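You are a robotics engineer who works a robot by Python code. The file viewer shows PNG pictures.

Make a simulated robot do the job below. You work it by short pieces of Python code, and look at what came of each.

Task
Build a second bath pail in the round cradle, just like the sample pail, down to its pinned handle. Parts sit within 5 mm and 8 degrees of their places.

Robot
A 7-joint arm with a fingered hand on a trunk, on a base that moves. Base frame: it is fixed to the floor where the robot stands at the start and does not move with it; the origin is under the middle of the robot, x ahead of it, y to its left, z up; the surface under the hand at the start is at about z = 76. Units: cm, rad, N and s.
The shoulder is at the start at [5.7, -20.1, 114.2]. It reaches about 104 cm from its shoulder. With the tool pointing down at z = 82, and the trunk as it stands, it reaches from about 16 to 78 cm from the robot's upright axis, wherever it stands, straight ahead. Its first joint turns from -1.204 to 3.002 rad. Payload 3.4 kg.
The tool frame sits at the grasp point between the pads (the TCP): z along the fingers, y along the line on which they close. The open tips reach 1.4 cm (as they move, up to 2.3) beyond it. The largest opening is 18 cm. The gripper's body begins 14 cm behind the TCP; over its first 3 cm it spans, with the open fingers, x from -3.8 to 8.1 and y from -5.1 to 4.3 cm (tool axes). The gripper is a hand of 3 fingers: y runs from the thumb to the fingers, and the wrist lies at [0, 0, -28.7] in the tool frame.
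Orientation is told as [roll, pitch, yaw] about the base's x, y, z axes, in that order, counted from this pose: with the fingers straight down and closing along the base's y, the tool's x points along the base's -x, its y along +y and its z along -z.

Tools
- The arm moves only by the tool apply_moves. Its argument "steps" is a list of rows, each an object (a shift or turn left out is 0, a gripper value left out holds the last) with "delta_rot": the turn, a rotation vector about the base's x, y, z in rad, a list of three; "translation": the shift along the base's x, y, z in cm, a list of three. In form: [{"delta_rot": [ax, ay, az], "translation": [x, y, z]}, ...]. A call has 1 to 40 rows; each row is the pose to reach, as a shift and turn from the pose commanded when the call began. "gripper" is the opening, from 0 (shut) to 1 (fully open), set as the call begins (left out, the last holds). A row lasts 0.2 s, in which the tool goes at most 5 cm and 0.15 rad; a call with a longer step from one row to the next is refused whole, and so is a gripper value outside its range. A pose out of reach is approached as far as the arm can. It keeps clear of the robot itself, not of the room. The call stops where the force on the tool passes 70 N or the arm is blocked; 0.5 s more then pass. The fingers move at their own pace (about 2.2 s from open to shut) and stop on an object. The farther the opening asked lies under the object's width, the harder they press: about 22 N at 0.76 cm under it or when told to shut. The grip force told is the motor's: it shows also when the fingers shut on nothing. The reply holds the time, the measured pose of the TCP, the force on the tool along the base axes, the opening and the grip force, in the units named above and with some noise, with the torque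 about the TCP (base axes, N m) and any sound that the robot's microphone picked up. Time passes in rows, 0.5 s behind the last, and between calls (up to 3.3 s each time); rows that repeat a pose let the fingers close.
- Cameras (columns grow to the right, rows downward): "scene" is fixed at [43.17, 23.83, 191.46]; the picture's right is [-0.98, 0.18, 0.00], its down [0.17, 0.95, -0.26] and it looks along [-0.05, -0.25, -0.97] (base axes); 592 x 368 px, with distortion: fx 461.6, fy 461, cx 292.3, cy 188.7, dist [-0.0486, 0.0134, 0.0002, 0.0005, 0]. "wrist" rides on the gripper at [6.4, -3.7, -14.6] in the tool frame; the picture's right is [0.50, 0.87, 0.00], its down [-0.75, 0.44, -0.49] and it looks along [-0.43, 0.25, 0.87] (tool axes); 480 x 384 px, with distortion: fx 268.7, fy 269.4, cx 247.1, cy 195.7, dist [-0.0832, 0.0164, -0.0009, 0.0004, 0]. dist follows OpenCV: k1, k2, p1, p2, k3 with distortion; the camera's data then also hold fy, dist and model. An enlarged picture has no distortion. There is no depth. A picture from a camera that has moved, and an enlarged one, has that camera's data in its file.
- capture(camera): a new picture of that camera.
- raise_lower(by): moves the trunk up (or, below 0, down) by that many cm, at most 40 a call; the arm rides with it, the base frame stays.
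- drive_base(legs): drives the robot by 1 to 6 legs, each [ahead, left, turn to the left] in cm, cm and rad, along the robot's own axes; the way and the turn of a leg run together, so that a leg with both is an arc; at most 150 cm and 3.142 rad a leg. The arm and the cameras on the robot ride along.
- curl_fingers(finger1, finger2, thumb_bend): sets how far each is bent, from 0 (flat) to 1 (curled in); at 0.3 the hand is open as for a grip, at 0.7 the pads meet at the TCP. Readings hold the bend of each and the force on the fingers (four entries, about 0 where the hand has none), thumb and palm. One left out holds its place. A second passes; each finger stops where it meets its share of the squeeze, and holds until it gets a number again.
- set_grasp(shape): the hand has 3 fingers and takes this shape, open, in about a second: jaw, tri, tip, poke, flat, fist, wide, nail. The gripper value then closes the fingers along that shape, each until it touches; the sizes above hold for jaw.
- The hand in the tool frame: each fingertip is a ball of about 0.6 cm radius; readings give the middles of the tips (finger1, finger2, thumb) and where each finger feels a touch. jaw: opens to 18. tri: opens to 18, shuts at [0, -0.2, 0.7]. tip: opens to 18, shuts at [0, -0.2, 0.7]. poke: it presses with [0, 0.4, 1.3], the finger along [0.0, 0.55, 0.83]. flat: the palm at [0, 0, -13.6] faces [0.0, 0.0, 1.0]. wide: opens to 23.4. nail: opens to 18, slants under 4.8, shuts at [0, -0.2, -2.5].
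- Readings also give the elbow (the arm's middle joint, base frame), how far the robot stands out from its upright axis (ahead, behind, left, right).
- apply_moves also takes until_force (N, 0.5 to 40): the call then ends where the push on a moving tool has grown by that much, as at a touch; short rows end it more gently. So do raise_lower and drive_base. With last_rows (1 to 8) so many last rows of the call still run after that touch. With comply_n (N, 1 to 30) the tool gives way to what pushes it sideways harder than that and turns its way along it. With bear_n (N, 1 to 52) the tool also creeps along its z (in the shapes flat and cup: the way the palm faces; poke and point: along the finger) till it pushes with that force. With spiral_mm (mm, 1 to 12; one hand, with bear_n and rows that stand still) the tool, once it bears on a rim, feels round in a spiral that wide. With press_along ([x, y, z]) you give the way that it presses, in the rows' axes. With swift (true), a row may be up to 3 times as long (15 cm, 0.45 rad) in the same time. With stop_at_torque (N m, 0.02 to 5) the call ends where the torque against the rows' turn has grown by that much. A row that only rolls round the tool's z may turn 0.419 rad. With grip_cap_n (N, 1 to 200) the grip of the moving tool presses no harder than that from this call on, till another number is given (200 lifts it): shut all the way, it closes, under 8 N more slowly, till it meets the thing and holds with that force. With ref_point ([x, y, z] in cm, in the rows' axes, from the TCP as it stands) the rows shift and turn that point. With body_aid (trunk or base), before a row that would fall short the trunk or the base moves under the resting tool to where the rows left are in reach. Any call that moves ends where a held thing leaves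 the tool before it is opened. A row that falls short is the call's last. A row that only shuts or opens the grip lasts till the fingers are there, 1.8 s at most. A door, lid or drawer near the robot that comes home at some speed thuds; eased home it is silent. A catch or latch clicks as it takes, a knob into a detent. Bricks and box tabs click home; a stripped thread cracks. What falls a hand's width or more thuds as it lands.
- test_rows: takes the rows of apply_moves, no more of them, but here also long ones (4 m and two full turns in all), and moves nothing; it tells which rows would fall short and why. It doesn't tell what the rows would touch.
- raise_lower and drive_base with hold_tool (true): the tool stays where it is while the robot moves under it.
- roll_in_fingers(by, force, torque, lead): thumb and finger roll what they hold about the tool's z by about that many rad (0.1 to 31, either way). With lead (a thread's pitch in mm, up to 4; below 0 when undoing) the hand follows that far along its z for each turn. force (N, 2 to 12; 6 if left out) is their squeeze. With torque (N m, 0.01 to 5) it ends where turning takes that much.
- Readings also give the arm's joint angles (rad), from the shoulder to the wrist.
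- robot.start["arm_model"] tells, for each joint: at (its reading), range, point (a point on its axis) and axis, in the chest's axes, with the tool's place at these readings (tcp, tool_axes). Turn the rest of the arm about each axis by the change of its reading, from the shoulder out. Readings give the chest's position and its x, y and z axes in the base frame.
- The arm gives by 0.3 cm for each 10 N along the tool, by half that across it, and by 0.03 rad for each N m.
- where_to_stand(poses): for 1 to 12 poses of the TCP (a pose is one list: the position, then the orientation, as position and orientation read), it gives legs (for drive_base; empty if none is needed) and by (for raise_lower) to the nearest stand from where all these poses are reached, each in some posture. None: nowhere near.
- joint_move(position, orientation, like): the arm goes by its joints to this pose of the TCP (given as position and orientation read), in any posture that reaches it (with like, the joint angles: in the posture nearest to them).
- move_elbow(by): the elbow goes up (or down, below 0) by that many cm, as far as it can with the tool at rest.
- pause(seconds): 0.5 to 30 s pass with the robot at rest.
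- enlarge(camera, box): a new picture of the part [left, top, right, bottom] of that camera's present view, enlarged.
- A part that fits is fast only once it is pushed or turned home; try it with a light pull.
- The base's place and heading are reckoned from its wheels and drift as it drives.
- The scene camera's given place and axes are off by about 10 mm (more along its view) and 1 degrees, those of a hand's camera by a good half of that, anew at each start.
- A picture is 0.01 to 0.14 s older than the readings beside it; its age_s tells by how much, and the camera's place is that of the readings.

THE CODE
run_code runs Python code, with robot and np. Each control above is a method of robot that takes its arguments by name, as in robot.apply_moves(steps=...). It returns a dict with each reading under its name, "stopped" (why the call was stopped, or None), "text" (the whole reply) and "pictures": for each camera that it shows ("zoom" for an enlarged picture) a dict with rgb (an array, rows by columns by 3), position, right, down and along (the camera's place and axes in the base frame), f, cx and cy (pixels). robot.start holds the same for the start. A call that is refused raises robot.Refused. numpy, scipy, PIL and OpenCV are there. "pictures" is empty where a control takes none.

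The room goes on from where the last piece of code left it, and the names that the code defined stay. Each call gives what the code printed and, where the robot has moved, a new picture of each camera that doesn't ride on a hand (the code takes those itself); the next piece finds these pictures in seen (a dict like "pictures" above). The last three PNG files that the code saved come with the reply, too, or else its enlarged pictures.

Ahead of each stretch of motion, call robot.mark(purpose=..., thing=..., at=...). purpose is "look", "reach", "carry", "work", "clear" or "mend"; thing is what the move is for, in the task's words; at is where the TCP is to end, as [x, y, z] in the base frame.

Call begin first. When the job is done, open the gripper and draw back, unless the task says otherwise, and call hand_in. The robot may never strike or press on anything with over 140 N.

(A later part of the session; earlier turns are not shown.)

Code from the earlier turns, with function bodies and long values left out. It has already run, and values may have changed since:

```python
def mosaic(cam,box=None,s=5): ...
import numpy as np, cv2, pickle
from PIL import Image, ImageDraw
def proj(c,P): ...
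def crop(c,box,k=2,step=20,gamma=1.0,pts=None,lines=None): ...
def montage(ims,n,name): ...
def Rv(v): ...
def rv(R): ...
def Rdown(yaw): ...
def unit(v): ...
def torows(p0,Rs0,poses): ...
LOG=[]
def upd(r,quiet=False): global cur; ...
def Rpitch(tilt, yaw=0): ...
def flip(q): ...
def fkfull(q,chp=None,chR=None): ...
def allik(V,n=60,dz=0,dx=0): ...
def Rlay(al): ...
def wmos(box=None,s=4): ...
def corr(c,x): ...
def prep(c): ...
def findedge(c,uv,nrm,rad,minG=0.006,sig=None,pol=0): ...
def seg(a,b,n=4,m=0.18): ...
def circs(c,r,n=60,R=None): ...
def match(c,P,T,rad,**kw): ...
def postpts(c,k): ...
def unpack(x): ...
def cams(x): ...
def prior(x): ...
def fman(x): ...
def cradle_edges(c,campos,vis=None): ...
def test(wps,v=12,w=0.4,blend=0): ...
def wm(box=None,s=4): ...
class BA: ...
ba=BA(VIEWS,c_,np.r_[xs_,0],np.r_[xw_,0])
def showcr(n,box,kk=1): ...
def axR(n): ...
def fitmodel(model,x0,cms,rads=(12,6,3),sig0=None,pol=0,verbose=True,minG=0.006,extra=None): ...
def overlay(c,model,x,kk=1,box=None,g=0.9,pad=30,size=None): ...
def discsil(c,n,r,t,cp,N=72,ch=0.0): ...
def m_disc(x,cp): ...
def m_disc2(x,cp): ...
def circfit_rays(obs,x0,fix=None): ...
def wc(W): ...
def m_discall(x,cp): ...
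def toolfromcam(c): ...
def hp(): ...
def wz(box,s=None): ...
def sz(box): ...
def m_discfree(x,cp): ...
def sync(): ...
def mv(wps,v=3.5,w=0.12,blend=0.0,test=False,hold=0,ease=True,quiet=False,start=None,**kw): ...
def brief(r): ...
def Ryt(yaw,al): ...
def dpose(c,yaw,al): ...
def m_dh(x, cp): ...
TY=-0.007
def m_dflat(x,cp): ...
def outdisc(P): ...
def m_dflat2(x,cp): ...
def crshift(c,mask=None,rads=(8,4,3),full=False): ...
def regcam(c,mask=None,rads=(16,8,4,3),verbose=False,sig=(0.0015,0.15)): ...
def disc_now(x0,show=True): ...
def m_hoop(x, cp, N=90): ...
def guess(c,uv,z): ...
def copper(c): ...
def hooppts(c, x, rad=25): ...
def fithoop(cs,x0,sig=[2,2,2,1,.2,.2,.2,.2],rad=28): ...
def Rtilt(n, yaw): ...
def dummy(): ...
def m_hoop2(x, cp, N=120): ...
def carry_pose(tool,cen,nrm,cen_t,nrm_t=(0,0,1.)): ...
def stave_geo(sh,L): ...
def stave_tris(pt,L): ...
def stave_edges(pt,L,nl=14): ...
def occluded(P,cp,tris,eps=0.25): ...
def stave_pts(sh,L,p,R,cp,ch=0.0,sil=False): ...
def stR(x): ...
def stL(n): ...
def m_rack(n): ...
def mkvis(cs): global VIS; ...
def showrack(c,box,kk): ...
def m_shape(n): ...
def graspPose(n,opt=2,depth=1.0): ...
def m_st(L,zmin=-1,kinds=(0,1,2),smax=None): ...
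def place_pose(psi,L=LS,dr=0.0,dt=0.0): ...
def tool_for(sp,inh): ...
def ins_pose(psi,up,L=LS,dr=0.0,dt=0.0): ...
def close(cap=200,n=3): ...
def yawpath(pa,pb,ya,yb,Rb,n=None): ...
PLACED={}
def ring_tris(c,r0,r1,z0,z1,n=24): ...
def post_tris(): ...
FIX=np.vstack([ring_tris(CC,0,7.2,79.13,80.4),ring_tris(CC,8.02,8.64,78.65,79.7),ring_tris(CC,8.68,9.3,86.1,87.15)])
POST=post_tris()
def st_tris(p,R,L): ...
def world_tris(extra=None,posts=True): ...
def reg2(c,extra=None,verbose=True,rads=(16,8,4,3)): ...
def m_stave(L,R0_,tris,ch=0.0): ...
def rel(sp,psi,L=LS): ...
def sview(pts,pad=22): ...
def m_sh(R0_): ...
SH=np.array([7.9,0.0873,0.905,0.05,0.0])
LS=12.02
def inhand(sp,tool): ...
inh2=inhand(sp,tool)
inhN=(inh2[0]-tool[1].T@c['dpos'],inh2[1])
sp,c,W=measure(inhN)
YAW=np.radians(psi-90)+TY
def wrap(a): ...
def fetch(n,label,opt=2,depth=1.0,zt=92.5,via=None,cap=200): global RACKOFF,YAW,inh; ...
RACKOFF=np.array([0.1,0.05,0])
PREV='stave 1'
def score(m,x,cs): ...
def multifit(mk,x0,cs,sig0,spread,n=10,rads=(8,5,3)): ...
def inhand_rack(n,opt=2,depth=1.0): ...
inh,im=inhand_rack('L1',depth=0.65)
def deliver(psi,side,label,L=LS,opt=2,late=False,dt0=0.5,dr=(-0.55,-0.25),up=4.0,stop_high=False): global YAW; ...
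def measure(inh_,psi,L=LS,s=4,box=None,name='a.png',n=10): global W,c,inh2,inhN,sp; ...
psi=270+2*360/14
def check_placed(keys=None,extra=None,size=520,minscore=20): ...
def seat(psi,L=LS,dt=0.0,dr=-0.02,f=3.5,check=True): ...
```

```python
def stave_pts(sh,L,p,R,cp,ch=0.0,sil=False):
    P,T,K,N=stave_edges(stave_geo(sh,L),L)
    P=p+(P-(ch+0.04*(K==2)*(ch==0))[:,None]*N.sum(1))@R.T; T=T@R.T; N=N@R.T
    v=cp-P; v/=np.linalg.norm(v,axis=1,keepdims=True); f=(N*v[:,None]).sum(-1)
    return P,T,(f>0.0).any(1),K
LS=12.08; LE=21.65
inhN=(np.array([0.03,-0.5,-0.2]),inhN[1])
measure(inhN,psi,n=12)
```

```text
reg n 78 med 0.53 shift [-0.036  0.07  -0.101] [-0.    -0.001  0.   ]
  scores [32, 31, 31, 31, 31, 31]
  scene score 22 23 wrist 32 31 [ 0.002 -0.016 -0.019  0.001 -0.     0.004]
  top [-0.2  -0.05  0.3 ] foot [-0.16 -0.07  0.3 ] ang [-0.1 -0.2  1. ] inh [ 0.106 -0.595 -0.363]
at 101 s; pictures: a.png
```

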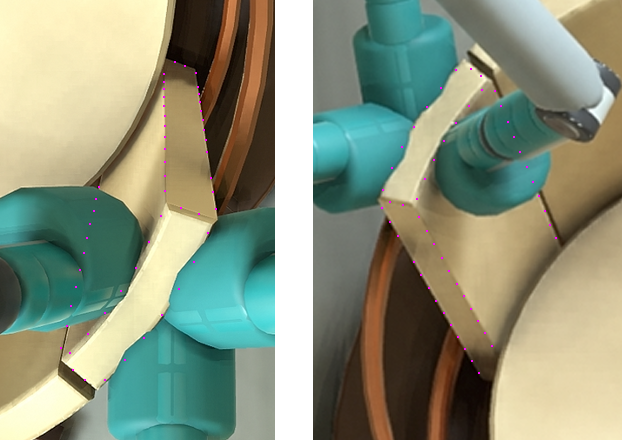

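```python
tool=W['tool']; Rt=place_pose(psi)[1]
r=mv([(tool[0]+Rt[:,0]*0.15-Rt[:,2]*0.1,tool[1]),(tool[0]+Rt[:,0]*0.15-Rt[:,2]*0.5,tool[1])],v=0.15,start=tool,ease=False,until_force=5)
print(hp()[0]-tool[0])
measure(inhN,psi,n=8)
```

```text
t=102.4 p [49.76, -18.5, 89.08] o [-0.093, -0.009, -2.198] F [0.4, 0.5, 1.8] M [0.05, 0.03, 0.01] w 1.16 ff [16.5, 18.5, 0.0, 0.0, 28.5, 0.0] STOP: stopped in row 4: the force on the tool changed by as much as was asked; the commanded pose now lies on the row's line, as far along as the tool got
    touch [[0.11, -0.03, 0.56], [-0.25, -0.06, 0.59], [-0.03, -0.99, 0.54]]
    stopped in row 4 the force on the tool changed by as much as was asked; the commanded pose now lies on the row's line, as far along as the tool got
[-0.191 -0.013 -0.138]
reg n 76 med 0.46 shift [ 0.067 -0.018  0.031] [ 0.    -0.    -0.001]
  scores [33, 33, 32, 32, 30, 30]
  scene score 26 32 wrist 33 30 [-0.014 -0.027 -0.063  0.001 -0.    -0.003]
  top [ 0.01 -0.03  0.35] foot [-0.13 -0.07  0.35] ang [-0.2  0.7  0.7] inh [ 0.026 -0.572 -0.422]
at 102 s; pictures: scene, a.png
```

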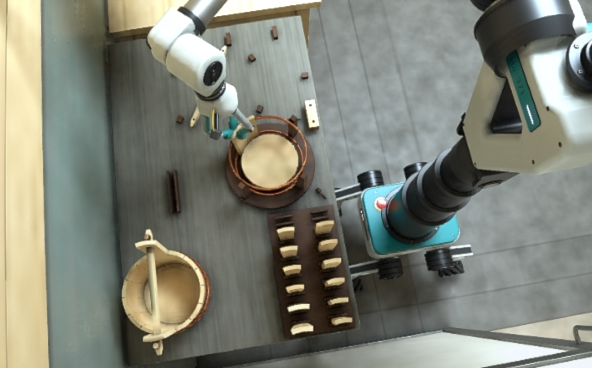

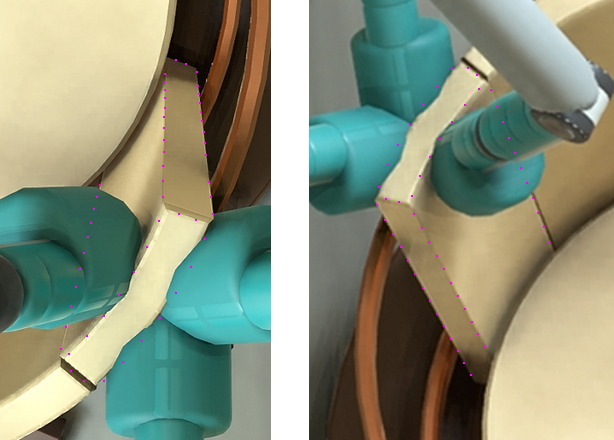

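```python
pt=stave_geo(SH,LS); J=sp[0]+sp[1]@pt(LS,1,0)
S=sview([J],pad=14); u=proj(S,J); uw=proj(c,J); print(u,uw,S['f'])
montage([crop(c,[uw[0]-50,uw[1]-40,uw[0]+70,uw[1]+80],5,20,1.5,pts=uw),crop(S,[u[0]-120,u[1]-110,u[0]+80,u[1]+90],3,20,1.5,pts=u)],2,'a.png')
```

```text
[304.625 134.917] [941.593 867.179] 6098.659835864863
at 102 s; pictures: a.png
```

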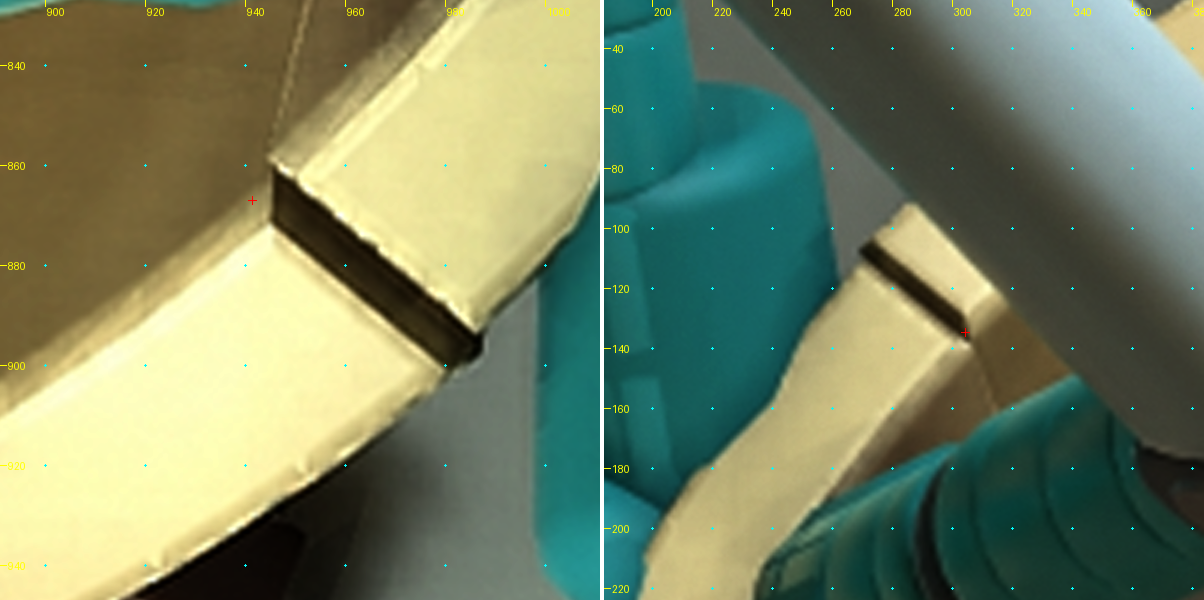

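```python
_cache={}
def stave_local(sh,L,cf=0.09):
    key=(tuple(sh),L)
    if key not in _cache:
        P,T,K,N=stave_edges(stave_geo(sh,L),L); t=K==2
        Nc=(N[t,0]+N[t,1])/np.sqrt(2)
        Pu=P[t]-cf*N[t,0]; Nu=np.stack([Nc,N[t,1]],1); Pl=P[t]-cf*N[t,1]; Nl=np.stack([N[t,0],Nc],1)
        _cache[key]=(np.vstack([P[~t],Pu,Pl]),np.vstack([T[~t],T[t],T[t]]),np.r_[K[~t],K[t],K[t]],np.vstack([N[~t],Nu,Nl]))
    return _cache[key]
def stave_pts(sh,L,p,R,cp,ch=0.0,sil=False):
    P,T,K,N=stave_local(sh,L)
    P=p+(P-(ch+(ch!=0)*(K==2)*-0.09)[:,None]*N.sum(1))@R.T; T=T@R.T; N=N@R.T
    v=cp-P; v/=np.linalg.norm(v,axis=1,keepdims=True); f=(N*v[:,None]).sum(-1)
    return P,T,(f>0.0).any(1),K
def measure(inh_,psi,L=LS,s=4,box=None,name='a.png',n=10,zs=0.03):
    global sp,W,c,inhN,inh2,S
    W=wm(box,s); W['tool']=toolfromcam(W); p,R=W['tool']; sp=(p+R@inh_[0],R@inh_[1])
    c=reg2(wc(W),st_tris(*sp,L)); sp=(sp[0]+c['dpos'],sp[1])
    S=sview([sp[0],sp[0]-sp[1][:,2]*L]); tr=world_tris()
    m=m_stave(L,sp[1],tr)
    x=multifit(lambda:m,np.r_[sp[0],0,0,0],[c],[.3,.3,zs,.04,.04,.05],np.array([.08,.08,.02,.01,.01,.015]),n=n)
    m=m_stave(L,sp[1],tr); sS=score(m,x,[S]); x2=fitmodel(m,x,[c,S],(5,3,3),sig0=[.1,.1,zs,.02,.02,.03],verbose=False); sS2=score(m,x2,[S])
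    print('  scene score',round(sS),round(sS2),'wrist',round(score(m,x,[c])),round(score(m,x2,[c])),(x2-x).round(3))
    if sS2<18: x2=x
    montage([overlay(c,m,x2,size=440,pad=70),overlay(S,m,x2,size=440,pad=40)],2,name)
    sp=(x2[:3],Rv(x2[3:6])@sp[1]); inh2=inhand(sp,W['tool']); inhN=(inh2[0]-R.T@c['dpos'],inh2[1])
    print('  top %s foot %s ang %s'%rel(sp,psi,L),'inh',inhN[0])
measure((np.array([0.1,-0.55,-0.15]),inhN[1]),psi,n=14,zs=0.1)
```

```text
reg n 76 med 0.42 shift [ 0.064 -0.017  0.033] [ 0. -0. -0.]
  scores [34, 34, 34, 34, 34, 34]
  scene score 34 36 wrist 35 34 [ 0.001  0.016  0.079 -0.    -0.    -0.002]
  top [-0.01 -0.06  0.21] foot [-0.11 -0.05  0.21] ang [0.  0.5 0.7] inh [ 0.051 -0.594 -0.337]
at 102 s; pictures: a.png
```

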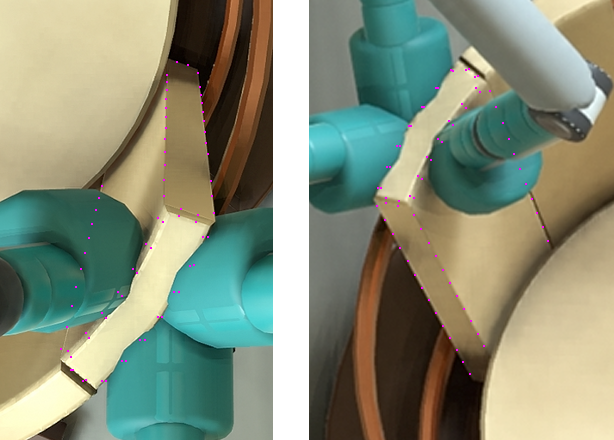

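```python
PLACED[psi]=(sp[0]-sp[1][:,2]*0.15,sp[1],LS)
def fetch(n,label,opt=2,depth=1.0,zt=92.5,via=None,cap=200,rel_open=0.107,pre=None):
    global YAW,inh,PREV
    p,R=hp(); G=graspPose(n,opt,depth); G=(G[0]+RACKOFF,G[1]); yg=(np.pi if opt==2 else 0)+TY
    a=p-R[:,2]*3.0-R[:,1]*0.15; b=np.r_[G[0][:2],max(zt,G[0][2]+3.5)]
    a2=np.r_[a[:2],max(a[2]+0.3,zt)]
    pts=[a2]+([] if via is None else [np.asarray(v,float) for v in via])+[b]; dist=np.r_[0,np.cumsum([np.linalg.norm(pts[i+1]-pts[i]) for i in range(len(pts)-1)])]
    nseg=max(3,int(abs(yg-YAW)/0.7)+1); ts=np.unique(np.r_[np.linspace(0,1,nseg+1),dist/dist[-1]].round(4))[1:]
    wps=[(a,R)]+(pre or [])+[(np.array([np.interp(t*dist[-1],dist,[q[j] for q in pts]) for j in range(3)]),Rdown(YAW+(yg-YAW)*t)) for t in ts]+[G]
    v=[1.8]+[4]*(len(wps)-2)+[1.5]
    assert mv(wps,v=v,w=0.14,blend=0.8,test=True)
    robot.mark(purpose='clear',thing=PREV,at=[float(v_) for v_ in a])
    upd(robot.apply_moves(steps=[{}],gripper=rel_open),True)
    robot.mark(purpose='reach',thing=label,at=[float(v_) for v_ in G[0]]); PREV=label
    r=mv(wps,v=v,w=0.14,blend=0.8,gripper=0.125,quiet=True); YAW=yg
    if r['stopped'] or max(r['finger forces'])>1: brief(r); raise Exception('touch on the way in')
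    r=close(cap)
    assert 0.9<r['grip_width']<1.5 and r['finger forces'][4]>8
    inh,im=inhand_rack(n,opt,depth); im.save('b.png')
    assert abs(inh[0][0])<0.45 and abs(inh[0][1]+0.5)<0.3
def seat(psi,L=LS,dt=0.0,dr=-0.02,f=4,check=True):
    tool=W['tool']; up=rel(sp,psi,L)[1][2]
    wps=[tool_for(ins_pose(psi,min(up-0.2,3.5),L,dr=dr,dt=dt),inh2),tool_for(ins_pose(psi,-0.3,L,dr=dr,dt=dt),inh2)]
    r=mv(wps,v=[0.3,0.45],start=tool,ease=False,until_force=f,quiet=True); print('t',r['clock'],'F',r['wrist_force'],(r['stopped'] or '')[:18],r['finger forces'],'went down',(tool[0]-hp()[0])[2].round(2),'of',up)
    if check:
        measure(inhN,psi,L,n=5,name='c.png')
        if abs(rel(sp,psi,L)[0][2])<0.4: PLACED[psi]=(sp[0]-sp[1][:,2]*rel(sp,psi,L)[0][2],sp[1],L); return True
        print('NOT SEATED'); return False
PREV='stave 2'
psi=270+3*360/14
fetch('L2','stave 3'); deliver(psi,-1,'stave 3'); measure(inh,psi,zs=0.1)
```

```text
13 every row is in reach
t=108.8 p [41.95, 5.91, 88.38] o [0.006, -0.002, 3.137] F [-0.21, -0.04, -0.08] M [-0.04, 0.03, 0.01] w 1.06 ff [20.8, 21.1, 0.0, 0.0, 25.8, 0.1]  
    touch [[0.15, 0.34, 0.67], [-0.1, 0.3, 0.65], [0.02, -0.8, 0.52]]
  scores [39, 38, 38, 36, 36, 33]
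in hand [ 0.075 -0.388 -0.644] rack off [ 0.004  0.187  0.351 -0.013  0.016  0.014]
18 every row is in reach
t=112.9 p [51.81, -14.83, 92.52] o [-0.095, 0.016, -1.818] F [0.6, -0.7, -0.4] M [-0.03, -0.04, 0.03] w 1.15 ff [21.0, 22.7, 0.0, 0.0, 27.9, 0.1]  
    touch [[0.16, -0.06, 0.6], [-0.07, 0.03, 0.64], [-0.05, -1.06, 0.55]]
q [1.274, 0.731, -1.358, 1.562, -1.714, 1.606, -2.087]
reg n 123 med 0.36 shift [-0.014 -0.02  -0.067] [-0.    -0.001 -0.   ]
  scores [39, 30, 22, 22, 22, 21]
  scene score 41 42 wrist 41 45 [-0.028  0.071  0.09  -0.006 -0.002 -0.003]
  top [-0.18 -0.25  4.01] foot [-0.21 -0.42  4.01] ang [-0.8  0.2 -0.5] inh [ 0.041 -0.598 -0.731]
at 113 s; pictures: scene, b.png, a.png
```

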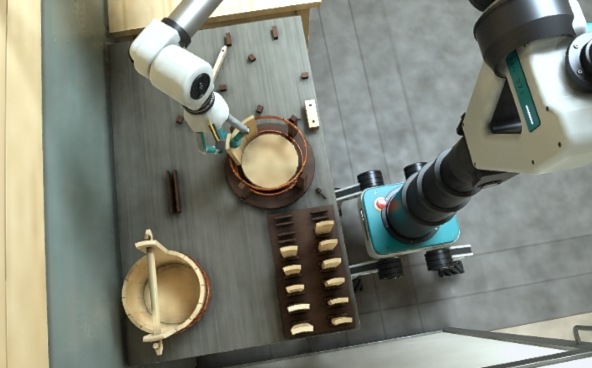

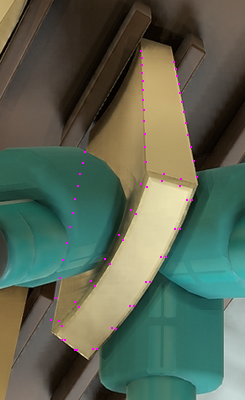

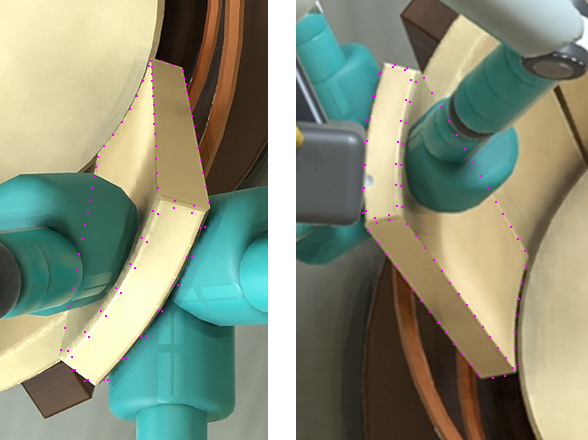

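```python
def multifit(mk,x0,cs,sig0,spread,n=10,rads=(8,5,3)):
    best=[]; rg=np.random.default_rng(1)
    for i in range(2*n):
        base=np.array(x0,float) if i<n or not best else max(best,key=lambda b:b[0])[1]
        xi=base+(rg.normal(size=len(x0))*spread*(1 if i<n else 0.5) if i else 0); m=mk()
        x=fitmodel(m,xi,cs,((14,)+tuple(rads)) if i%3==1 else rads,sig0=sig0,verbose=False); x=fitmodel(m,x,cs,(3,),sig0=sig0,verbose=False)
        pen=0.5*(((x-x0)/np.array(sig0))**2).sum()
        best.append((score(m,x,cs)-pen,x))
    best.sort(key=lambda b:-b[0]); print('  scores',[round(b[0]) for b in best[:6]]); return best[0][1]
if seat(psi,dt=0.0):
    psi=270+4*360/14-360
    fetch('L3','stave 4'); deliver(psi,-1,'stave 4'); measure(inh,psi,zs=0.1)
    montage([Image.open('c.png'),Image.open('a.png')],2,'a.png'); import os; os.remove('b.png'); os.remove('c.png')
```

```text
t 115.8 F [-0.3, -0.4, 1.2] stopped in row 11: [18.4, 20.0, 0.1, 0.1, 29.6, 0.0] went down 3.96 of 4.01
reg n 102 med 0.38 shift [-0.008  0.047  0.014] [-0.    -0.001  0.   ]
  scores [38, 38, 38, 38, 38, 38]
  scene score 35 37 wrist 40 40 [-0.003  0.001  0.003 -0.     0.    -0.001]
  top [-0.15  0.05  0.15] foot [-0.12 -0.07  0.15] ang [-0.6 -0.1 -0.2] inh [ 0.084 -0.609 -0.741]
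16 every row is in reach
t=123.1 p [41.81, 9.73, 88.39] o [0.005, -0.004, 3.139] F [-0.02, 0.2, 0.12] M [0.01, 0.0, 0.02] w 1.08 ff [21.6, 21.7, 0.0, 0.0, 25.6, 0.1]  
    touch [[0.1, 0.41, 0.64], [-0.17, 0.37, 0.56], [0.04, -0.85, 0.65]]
  scores [40, 40, 40, 40, 40, 40]
in hand [ 0.037 -0.386 -0.578] rack off [ 0.046 -0.035  0.299 -0.004 -0.    -0.018]
22 every row is in reach
t=128.0 p [51.56, -10.65, 92.75] o [-0.085, 0.004, -1.332] F [0.2, -0.1, -0.9] M [0.0, -0.01, 0.02] w 1.14 ff [18.0, 19.2, 0.1, 0.1, 28.7, 0.0]  
    touch [[0.11, -0.07, 0.81], [-0.36, 0.04, 0.71], [-0.02, -1.02, 0.57]]
q [1.33, 0.621, -1.431, 1.546, -1.726, 1.621, -2.466]
reg n 107 med 0.32 shift [ 0.076  0.201 -0.012] [-0. -0.  0.]
  scores [51, 50, 50, 50, 50, 50]
  scene score 42 44 wrist 52 51 [-0.    -0.004 -0.008 -0.001 -0.    -0.003]
  top [-0.34 -0.49  3.95] foot [-0.18 -0.49  3.95] ang [ 0.  -0.7 -3.1] inh [ 0.038 -0.621 -0.593]
at 128 s; pictures: scene, a.png
```

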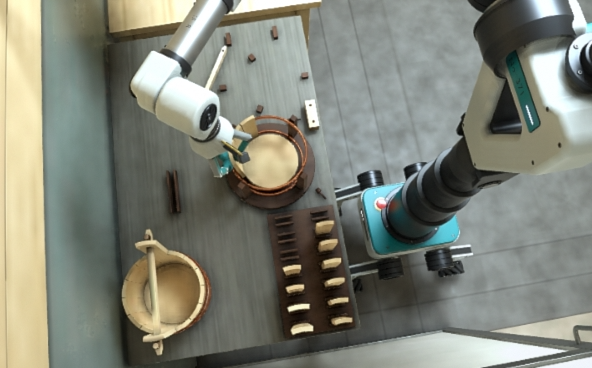

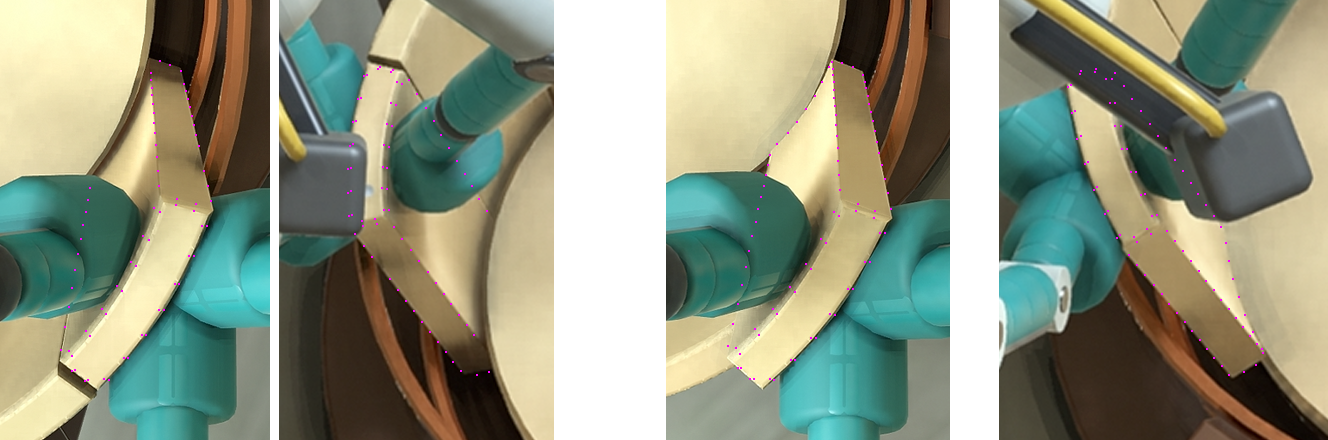

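```python
def tidy():
    montage([Image.open('c.png'),Image.open('a.png')],2,'a.png')
    for f_ in('b.png','c.png'):
        if os.path.exists(f_): os.remove(f_)
if seat(psi,dt=0.05):
    psi=270+5*360/14-360
    fetch('L4','stave 5',depth=0.7); deliver(psi,-1,'stave 5'); measure(inh,psi,zs=0.1); tidy()
```

```text
t 131.0 F [0.0, 0.0, -0.1] stopped in row 11: [24.3, 25.5, 0.1, 0.0, 30.5, 0.1] went down 3.83 of 3.95
reg n 83 med 0.37 shift [-0.017  0.009 -0.047] [ 0.    -0.001 -0.   ]
  scores [40, 40, 40, 40, 39, 39]
  scene score 22 22 wrist 41 40 [-0.001 -0.002  0.002 -0.     0.    -0.002]
  top [-0.02  0.06  0.11] foot [-0.01 -0.08  0.11] ang [-0.7 -0.1 -0.4] inh [ 0.017 -0.584 -0.598]
19 every row is in reach
t=138.9 p [42.13, 14.33, 88.65] o [0.003, 0.009, 3.142] F [0.23, 0.27, 0.03] M [0.05, 0.01, 0.0] w 1.18 ff [20.2, 18.8, 0.0, 0.0, 26.2, 0.0]  
    touch [[0.07, 0.26, 0.45], [-0.13, 0.26, 0.47], [0.03, -0.76, 0.62]]
  scores [40, 40, 40, 40, 40, 39]
in hand [-0.062 -0.282 -0.437] rack off [ 0.079  0.045  0.429 -0.012  0.002 -0.051]
25 every row is in reach
t=144.5 p [49.68, -7.18, 92.69] o [-0.1, 0.014, -0.854] F [0.4, 1.0, -0.2] M [-0.01, -0.04, 0.0] w 1.29 ff [17.0, 17.4, 0.1, 0.1, 29.1, 0.0]  
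    touch [[0.21, -0.08, 0.69], [-0.24, 0.04, 0.55], [-0.03, -0.9, 0.58]]
q [1.351, 0.545, -1.47, 1.574, -1.731, 1.642, -2.838]
reg n 89 med 0.38 shift [ 0.067 -0.002  0.064] [-0.  0. -0.]
  scores [52, 52, 52, 52, 52, 52]
  scene score 23 22 wrist 52 52 [ 0.002 -0.    -0.007 -0.     0.     0.   ]
  top [-0.22 -0.43  3.84] foot [-0.22 -0.51  3.84] ang [-0.4 -0.  -1. ] inh [-0.033 -0.535 -0.438]
at 144 s; pictures: scene, a.png
```

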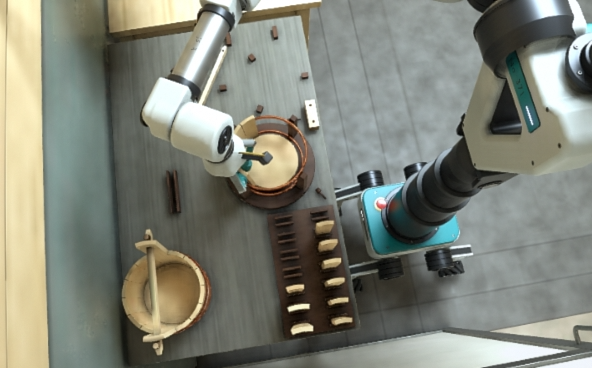

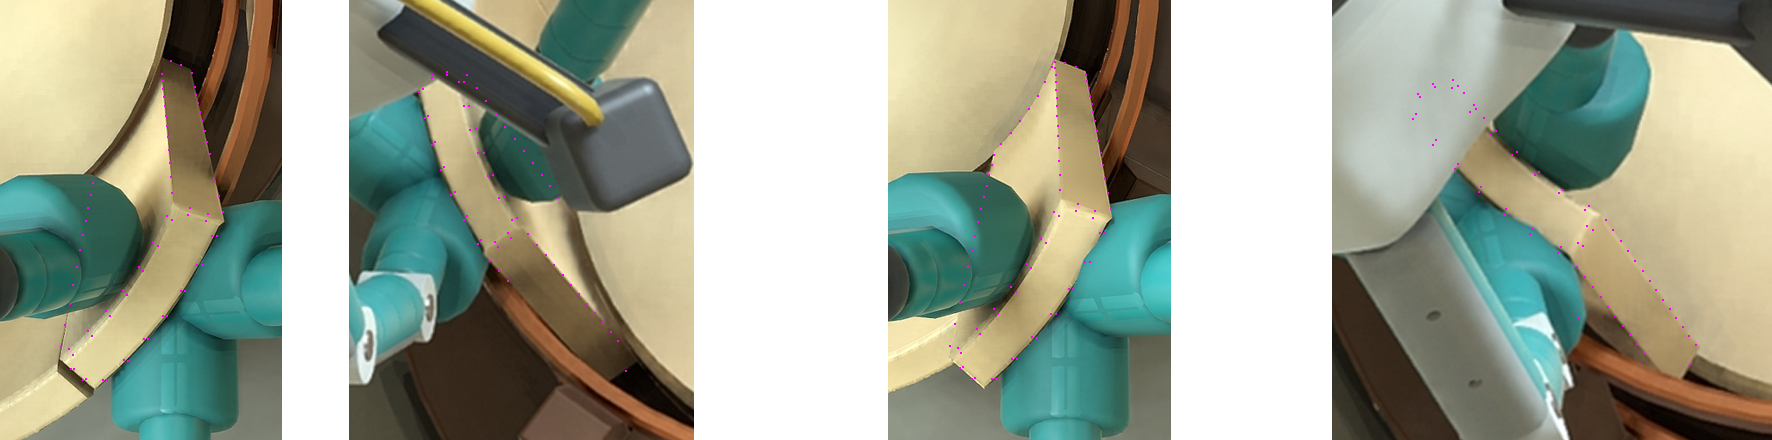

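```python
if seat(psi,dt=0.05):
    psi=270-360/14
    fetch('R2','stave 6'); deliver(psi,1,'stave 6',dt0=0.0,dr=(-0.5,-0.15)); measure(inh,psi,zs=0.1); tidy()
    im=check_placed(extra=st_tris(*sp,LS)); im.save('b.png')
```

```text
t 147.4 F [-0.4, 0.3, 0.7] stopped in row 11: [17.8, 17.9, 0.1, 0.0, 30.1, 0.0] went down 3.71 of 3.84
reg n 69 med 0.58 shift [0.018 0.006 0.014] [-0.    -0.001  0.001]
  scores [37, 37, 37, 37, 37, 37]
  scene score 11 12 wrist 37 37 [-0.001  0.001  0.002 -0.     0.001 -0.001]
  top [ 0.06 -0.02  0.08] foot [-0.03 -0.09  0.08] ang [-0.4  0.4  0.3] inh [-0.048 -0.509 -0.422]
23 every row is in reach
t=156.0 p [33.13, 6.01, 88.35] o [-0.004, 0.002, 3.136] F [-0.13, 0.03, -0.14] M [0.01, 0.02, 0.01] w 1.2 ff [20.1, 21.9, 0.0, 0.0, 26.2, 0.1]  
    touch [[0.18, 0.33, 0.63], [-0.11, 0.34, 0.56], [0.02, -0.84, 0.57]]
  scores [37, 36, 36, 36, 35, 35]
in hand [ 0.045 -0.345 -0.756] rack off [ 0.15   0.181  0.235 -0.005  0.003 -0.006]
19 every row is in reach
t=160.3 p [38.88, -21.0, 92.64] o [-0.088, 0.01, 2.695] F [1.0, 0.0, 0.3] M [0.01, 0.01, 0.0] w 1.2 ff [16.6, 18.6, 0.0, 0.0, 28.7, 0.0]  
    touch [[0.27, 0.1, 0.7], [-0.14, 0.1, 0.72], [-0.05, -1.0, 0.6]]
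q [1.159, 1.138, -1.33, 2.119, -1.796, 1.45, -0.159]
reg n 79 med 0.33 shift [-0.036 -0.051  0.05 ] [-0. -0. -0.]
  scores [43, 41, 41, 41, 40, 40]
  scene score 28 36 wrist 45 41 [-0.045 -0.011 -0.031  0.    -0.005  0.003]
  top [-0.05 -0.25  4.12] foot [ 0.04 -0.22  4.12] ang [ 0.2 -0.4  1.4] inh [ 0.084 -0.536 -0.794]
  296: top [0.04 0.14 0.06] foot [0.03 0.05] ang [-0.4  0.  -0. ] score 32
  321: top [0.02 0.13 0.08] foot [0.02 0.06] ang [-0.3  0.   0.1] score 30
  347: top [0.03 0.16 0.01] foot [0.09 0.01] ang [-0.7 -0.3 -0.3] score 24
  13: top [0.12 0.17 0.01] foot [ 0.16 -0.09] ang [-1.2 -0.2  0.2] score 29
  39: top [-0.02  0.09  0.01] foot [-0.12 -0.1 ] ang [-0.9  0.5  0.7] score 28
at 160 s; pictures: scene, a.png, b.png
```

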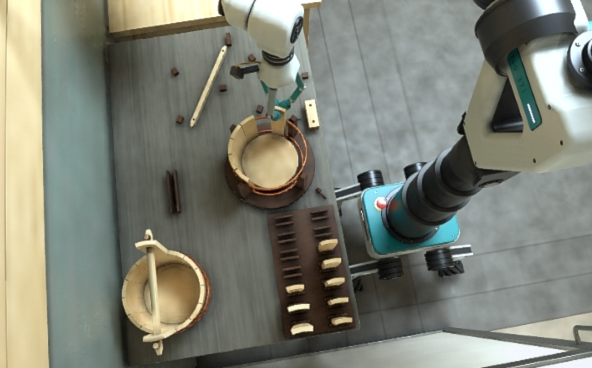

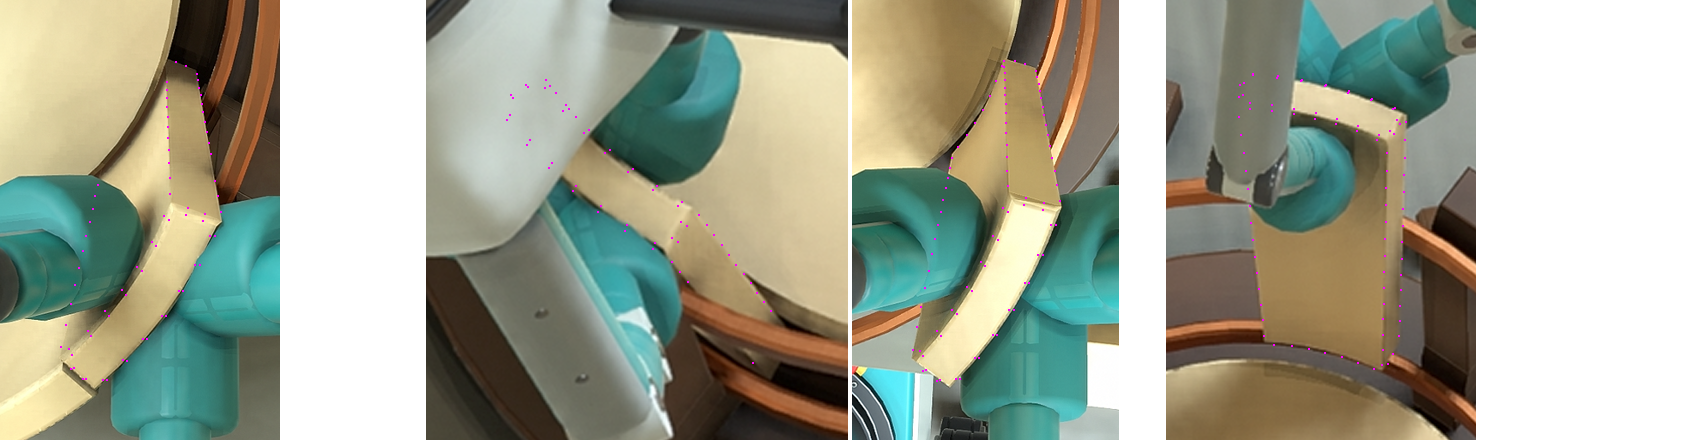

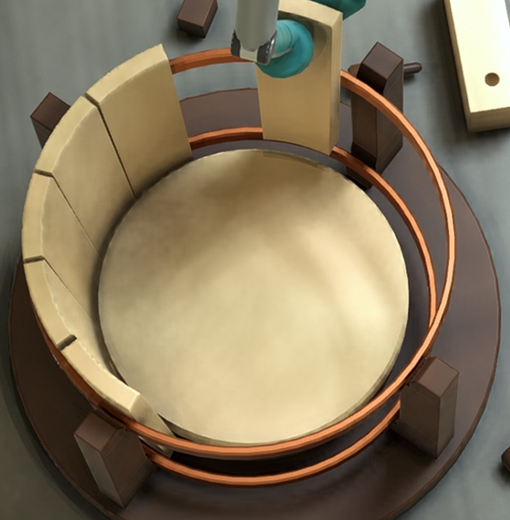

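```python
if seat(psi,dt=0.02,dr=0.0):
    psi=270-2*360/14
    fetch('R3','stave 7',depth=0.7); deliver(psi,1,'stave 7',dr=(-0.45,-0.1)); measure(inh,psi,zs=0.1); tidy()
```

```text
t 163.2 F [0.2, 0.3, 0.5] stopped in row 11: [17.3, 19.7, 0.0, 0.0, 30.0, 0.0] went down 3.89 of 4.12
reg n 80 med 0.51 shift [-0.107 -0.08   0.055] [ 0. -0. -0.]
  scores [37, 37, 37, 37, 36, 36]
  scene score 15 27 wrist 38 33 [-0.041  0.009 -0.053 -0.002 -0.002 -0.   ]
  top [0.01 0.   0.17] foot [0.07 0.03 0.17] ang [ 0.1 -0.3  0.1] inh [ 0.093 -0.523 -0.722]
14 every row is in reach
t=169.7 p [32.81, 10.07, 88.77] o [-0.006, 0.001, 3.131] F [0.03, 0.08, 0.21] M [-0.02, 0.06, -0.04] w 1.01 ff [18.8, 20.1, 0.0, 0.0, 24.8, 0.0]  
    touch [[0.34, 0.45, 0.46], [-0.14, 0.41, 0.64], [0.04, -0.72, 0.61]]
  scores [35, 35, 35, 35, 35, 35]
in hand [ 0.328 -0.234 -0.286] rack off [ 0.157 -0.17   0.371  0.012  0.002  0.05 ]
19 every row is in reach
t=174.1 p [35.67, -17.91, 92.88] o [-0.076, 0.0, 2.184] F [0.1, -0.6, -0.3] M [-0.02, 0.02, 0.02] w 1.17 ff [17.9, 19.5, 0.0, 0.1, 28.9, 0.0]  
    touch [[0.42, -0.04, 0.62], [-0.24, 0.02, 0.65], [-0.03, -0.9, 0.72]]
q [1.215, 1.072, -1.417, 2.232, -1.855, 1.482, 0.539]
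reg n 59 med 0.5 shift [ 0.01  -0.077  0.074] [-0. -0. -0.]
  scores [38, 38, 38, 38, 38, 38]
  scene score 25 33 wrist 38 37 [-0.038  0.028 -0.072 -0.002 -0.002 -0.001]
  top [ 0.18 -0.53  3.84] foot [ 0.29 -0.34  3.84] ang [ 0.9 -0.5  0.7] inh [ 0.333 -0.527 -0.273]
at 174 s; pictures: scene, a.png
```

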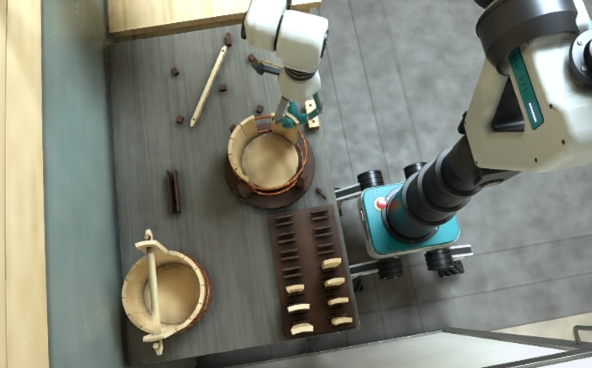

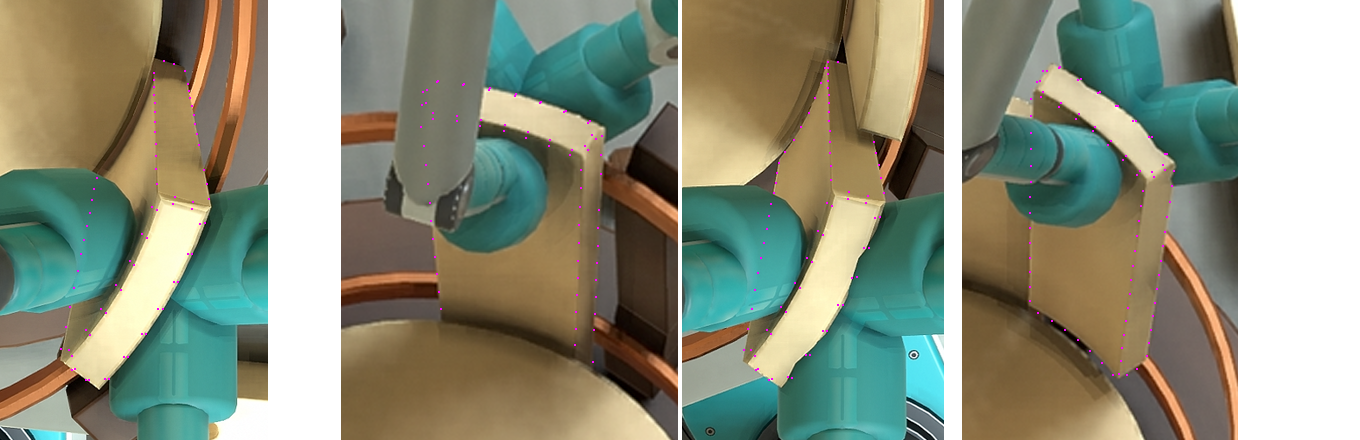

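```python
RACKOFF=np.array([0.15,0.05,0])
if seat(psi,dt=-0.03,dr=0.02):
    psi=270-3*360/14
    fetch('R4','stave 8'); deliver(psi,1,'stave 8',dr=(-0.4,-0.05),dt0=0.55); measure(inh,psi,zs=0.1); tidy()
```

```text
t 177.1 F [0.8, -0.1, 1.1] stopped in row 11: [17.5, 19.7, 0.1, 0.0, 29.2, 0.0] went down 3.68 of 3.84
reg n 43 med 0.37 shift [-0.104 -0.035  0.01 ] [-0.  0. -0.]
  scores [18, 18, 18, 18, 18, 16]
  scene score 18 28 wrist 17 17 [ 0.    -0.004  0.001 -0.021 -0.013  0.003]
  top [0.01 0.07 0.16] foot [-0.05  0.22  0.16] ang [0.7 0.3 0.4] inh [ 0.344 -0.515 -0.289]
14 every row is in reach
t=184.2 p [33.09, 14.2, 88.39] o [0.0, 0.002, 3.138] F [-0.12, -0.01, -0.11] M [-0.01, 0.0, 0.01] w 1.09 ff [21.6, 20.4, 0.0, 0.0, 26.2, 0.0]  
    touch [[0.29, 0.22, 0.61], [0.01, 0.27, 0.56], [-0.02, -0.81, 0.69]]
  scores [36, 35, 35, 35, 34, 34]
in hand [ 0.213 -0.43  -0.889] rack off [0.43  0.09  0.444 0.002 0.017 0.062]
19 every row is in reach
t=188.5 p [33.61, -14.35, 92.58] o [-0.082, 0.016, 1.728] F [-0.1, -0.2, 1.0] M [0.01, 0.02, 0.02] w 1.15 ff [16.8, 17.1, 0.0, 0.0, 29.2, 0.0]  
    touch [[0.32, -0.07, 0.71], [-0.08, -0.01, 0.71], [-0.04, -0.98, 0.63]]
q [1.196, 0.935, -1.426, 2.286, -1.937, 1.58, 1.173]
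reg n 66 med 0.46 shift [-0.083  0.007 -0.018] [-0. -0. -0.]
  scores [38, 37, 37, 37, 37, 37]
  scene score 34 41 wrist 38 35 [-0.012  0.016 -0.052 -0.001 -0.001  0.001]
  top [0.29 0.01 3.99] foot [0.16 0.04 3.99] ang [0.1 0.6 0.9] inh [ 0.165 -0.549 -0.762]
at 189 s; pictures: scene, a.png
```

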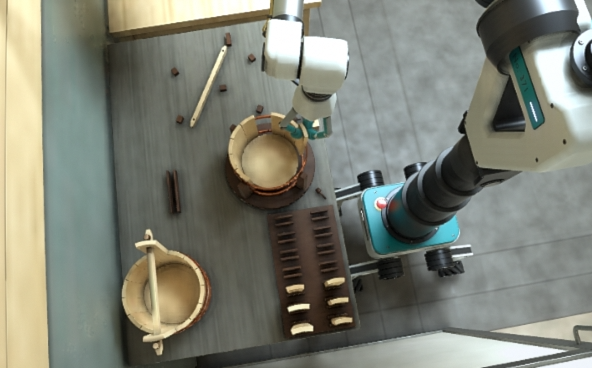

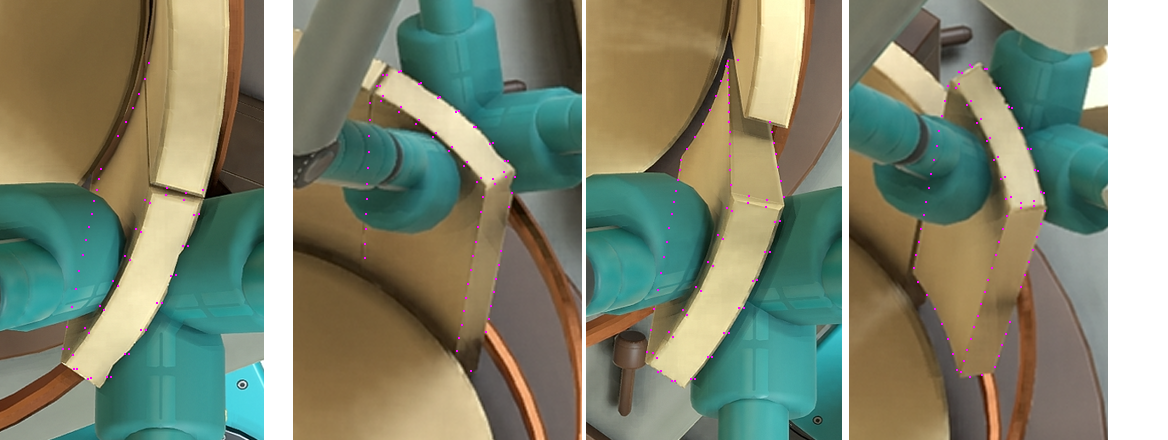

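```python
if seat(psi,dt=-0.03,dr=0.0):
    psi=270-4*360/14
    fetch('R5','stave 9'); deliver(psi,1,'stave 9',dr=(-0.45,-0.15),dt0=0.55); measure(inh,psi,zs=0.1); tidy()
```

```text
t 191.4 F [-0.8, 0.5, 0.5] stopped in row 11: [17.1, 17.3, 0.0, 0.0, 30.1, 0.0] went down 3.69 of 3.99
reg n 72 med 0.44 shift [-0.048  0.024 -0.102] [-0. -0.  0.]
  scores [25, 24, 24, 23, 23, 23]
  scene score 20 28 wrist 25 21 [-0.018  0.037 -0.013 -0.01  -0.006 -0.001]
  top [0.06 0.   0.18] foot [ 0.14 -0.01  0.18] ang [-0.1 -0.4  0.3] inh [ 0.15  -0.524 -0.753]
16 every row is in reach
t=198.2 p [33.03, 18.38, 88.36] o [-0.003, 0.001, 3.135] F [-0.05, 0.3, 0.12] M [0.03, -0.06, -0.04] w 0.94 ff [18.9, 20.1, 0.1, 0.0, 25.3, 0.0]  
    touch [[0.26, 0.37, 0.58], [-0.19, 0.42, 0.55], [0.01, -0.66, 0.69]]
  scores [37, 37, 37, 36, 36, 36]
in hand [ 0.194 -0.248 -0.776] rack off [ 0.228 -0.072  0.323  0.004 -0.002  0.046]
22 every row is in reach
t=203.1 p [34.46, -10.53, 92.5] o [-0.081, -0.002, 1.292] F [-0.5, -0.8, -0.6] M [0.02, -0.03, -0.03] w 1.21 ff [16.5, 15.9, 0.0, 0.1, 29.4, 0.1]  
    touch [[0.3, -0.01, 0.72], [-0.21, 0.05, 0.72], [-0.04, -0.9, 0.58]]
q [1.222, 0.784, -1.456, 2.224, -1.941, 1.625, 1.693]
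reg n 50 med 0.4 shift [-0.023 -0.002  0.077] [-0. -0. -0.]
  scores [41, 41, 38, 38, 38, 38]
  scene score 35 36 wrist 42 41 [-0.    -0.011  0.03  -0.001 -0.     0.001]
  top [ 0.33 -0.55  4.  ] foot [ 0.47 -0.5   4.  ] ang [ 0.3 -0.7 -0.2] inh [ 0.146 -0.5   -0.829]
at 203 s; pictures: scene, a.png
```

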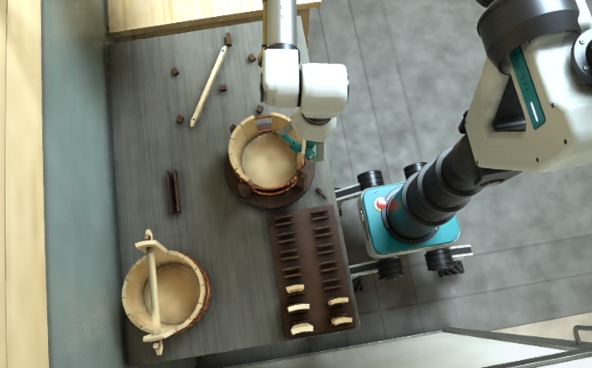

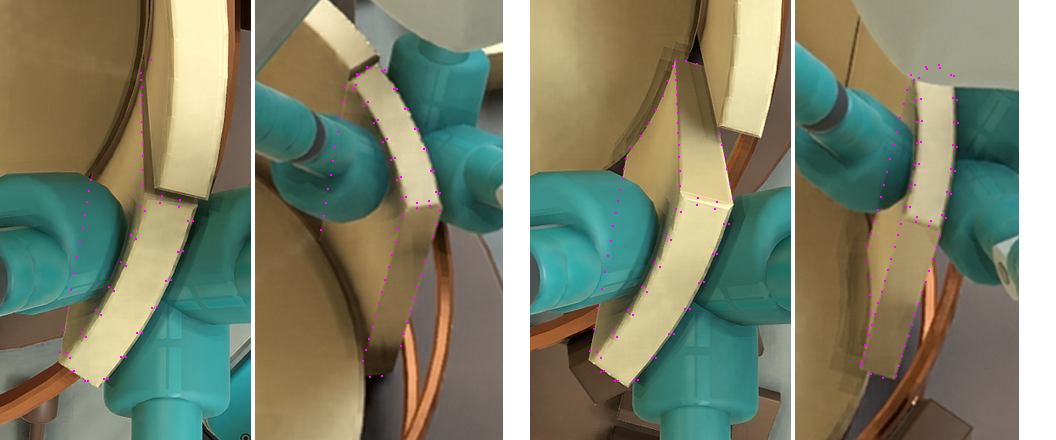

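```python
if seat(psi,dt=-0.06,dr=0.02):
    psi=270-5*360/14
    fetch('R6','stave 10',depth=0.7); deliver(psi,1,'stave 10',dr=(-0.4,-0.1),dt0=0.55,late=True); measure(inh,psi,zs=0.1); tidy()
```

```text
t 205.2 F [-0.5, -0.1, 1.8] stopped in row 8:  [19.2, 18.0, 0.1, 0.1, 29.1, 0.0] went down 1.46 of 4.0
reg n 53 med 0.48 shift [-0.056 -0.011 -0.005] [-0.    -0.    -0.001]
  scores [25, 25, 25, 24, 24, 24]
  scene score 28 31 wrist 26 26 [-0.     0.008 -0.007 -0.004  0.001 -0.001]
  top [0.09 0.11 2.5 ] foot [0.1  0.15 2.5 ] ang [ 0.2 -0.  -0.1] inh [ 0.104 -0.47  -0.822]
NOT SEATED
at 205 s; pictures: scene, c.png
```

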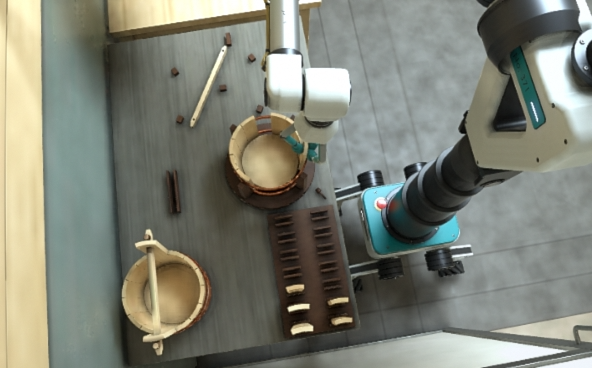

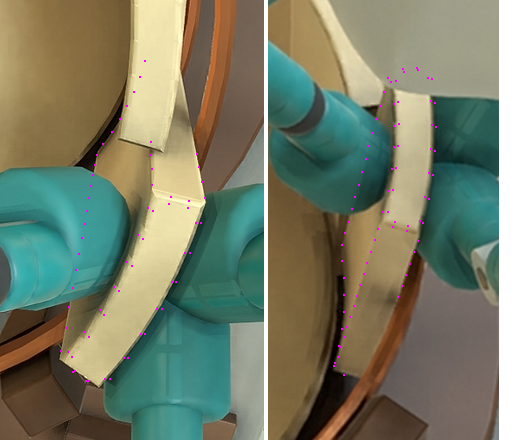

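```python
lines=[]
for ps,(p_,R_,L_) in PLACED.items():
    pt=stave_geo(SH,L_); u=np.linspace(-1,1,7); lines.append(proj(c,p_+np.vstack([pt(L_,u,1),pt(L_,u[::-1],0),pt(L_,u[:1],1)])@R_.T))
S2=corr(mosaic('scene',[222,105,318,205],6),ba.xs)
montage([crop(c,[400,20,1350,960],0.8,0,1.1,lines=lines),crop(S2,[130,130,690,700],1.3,0,1.0)],2,'a.png')
os.remove('c.png')
```

```text
at 205 s; pictures: a.png
```

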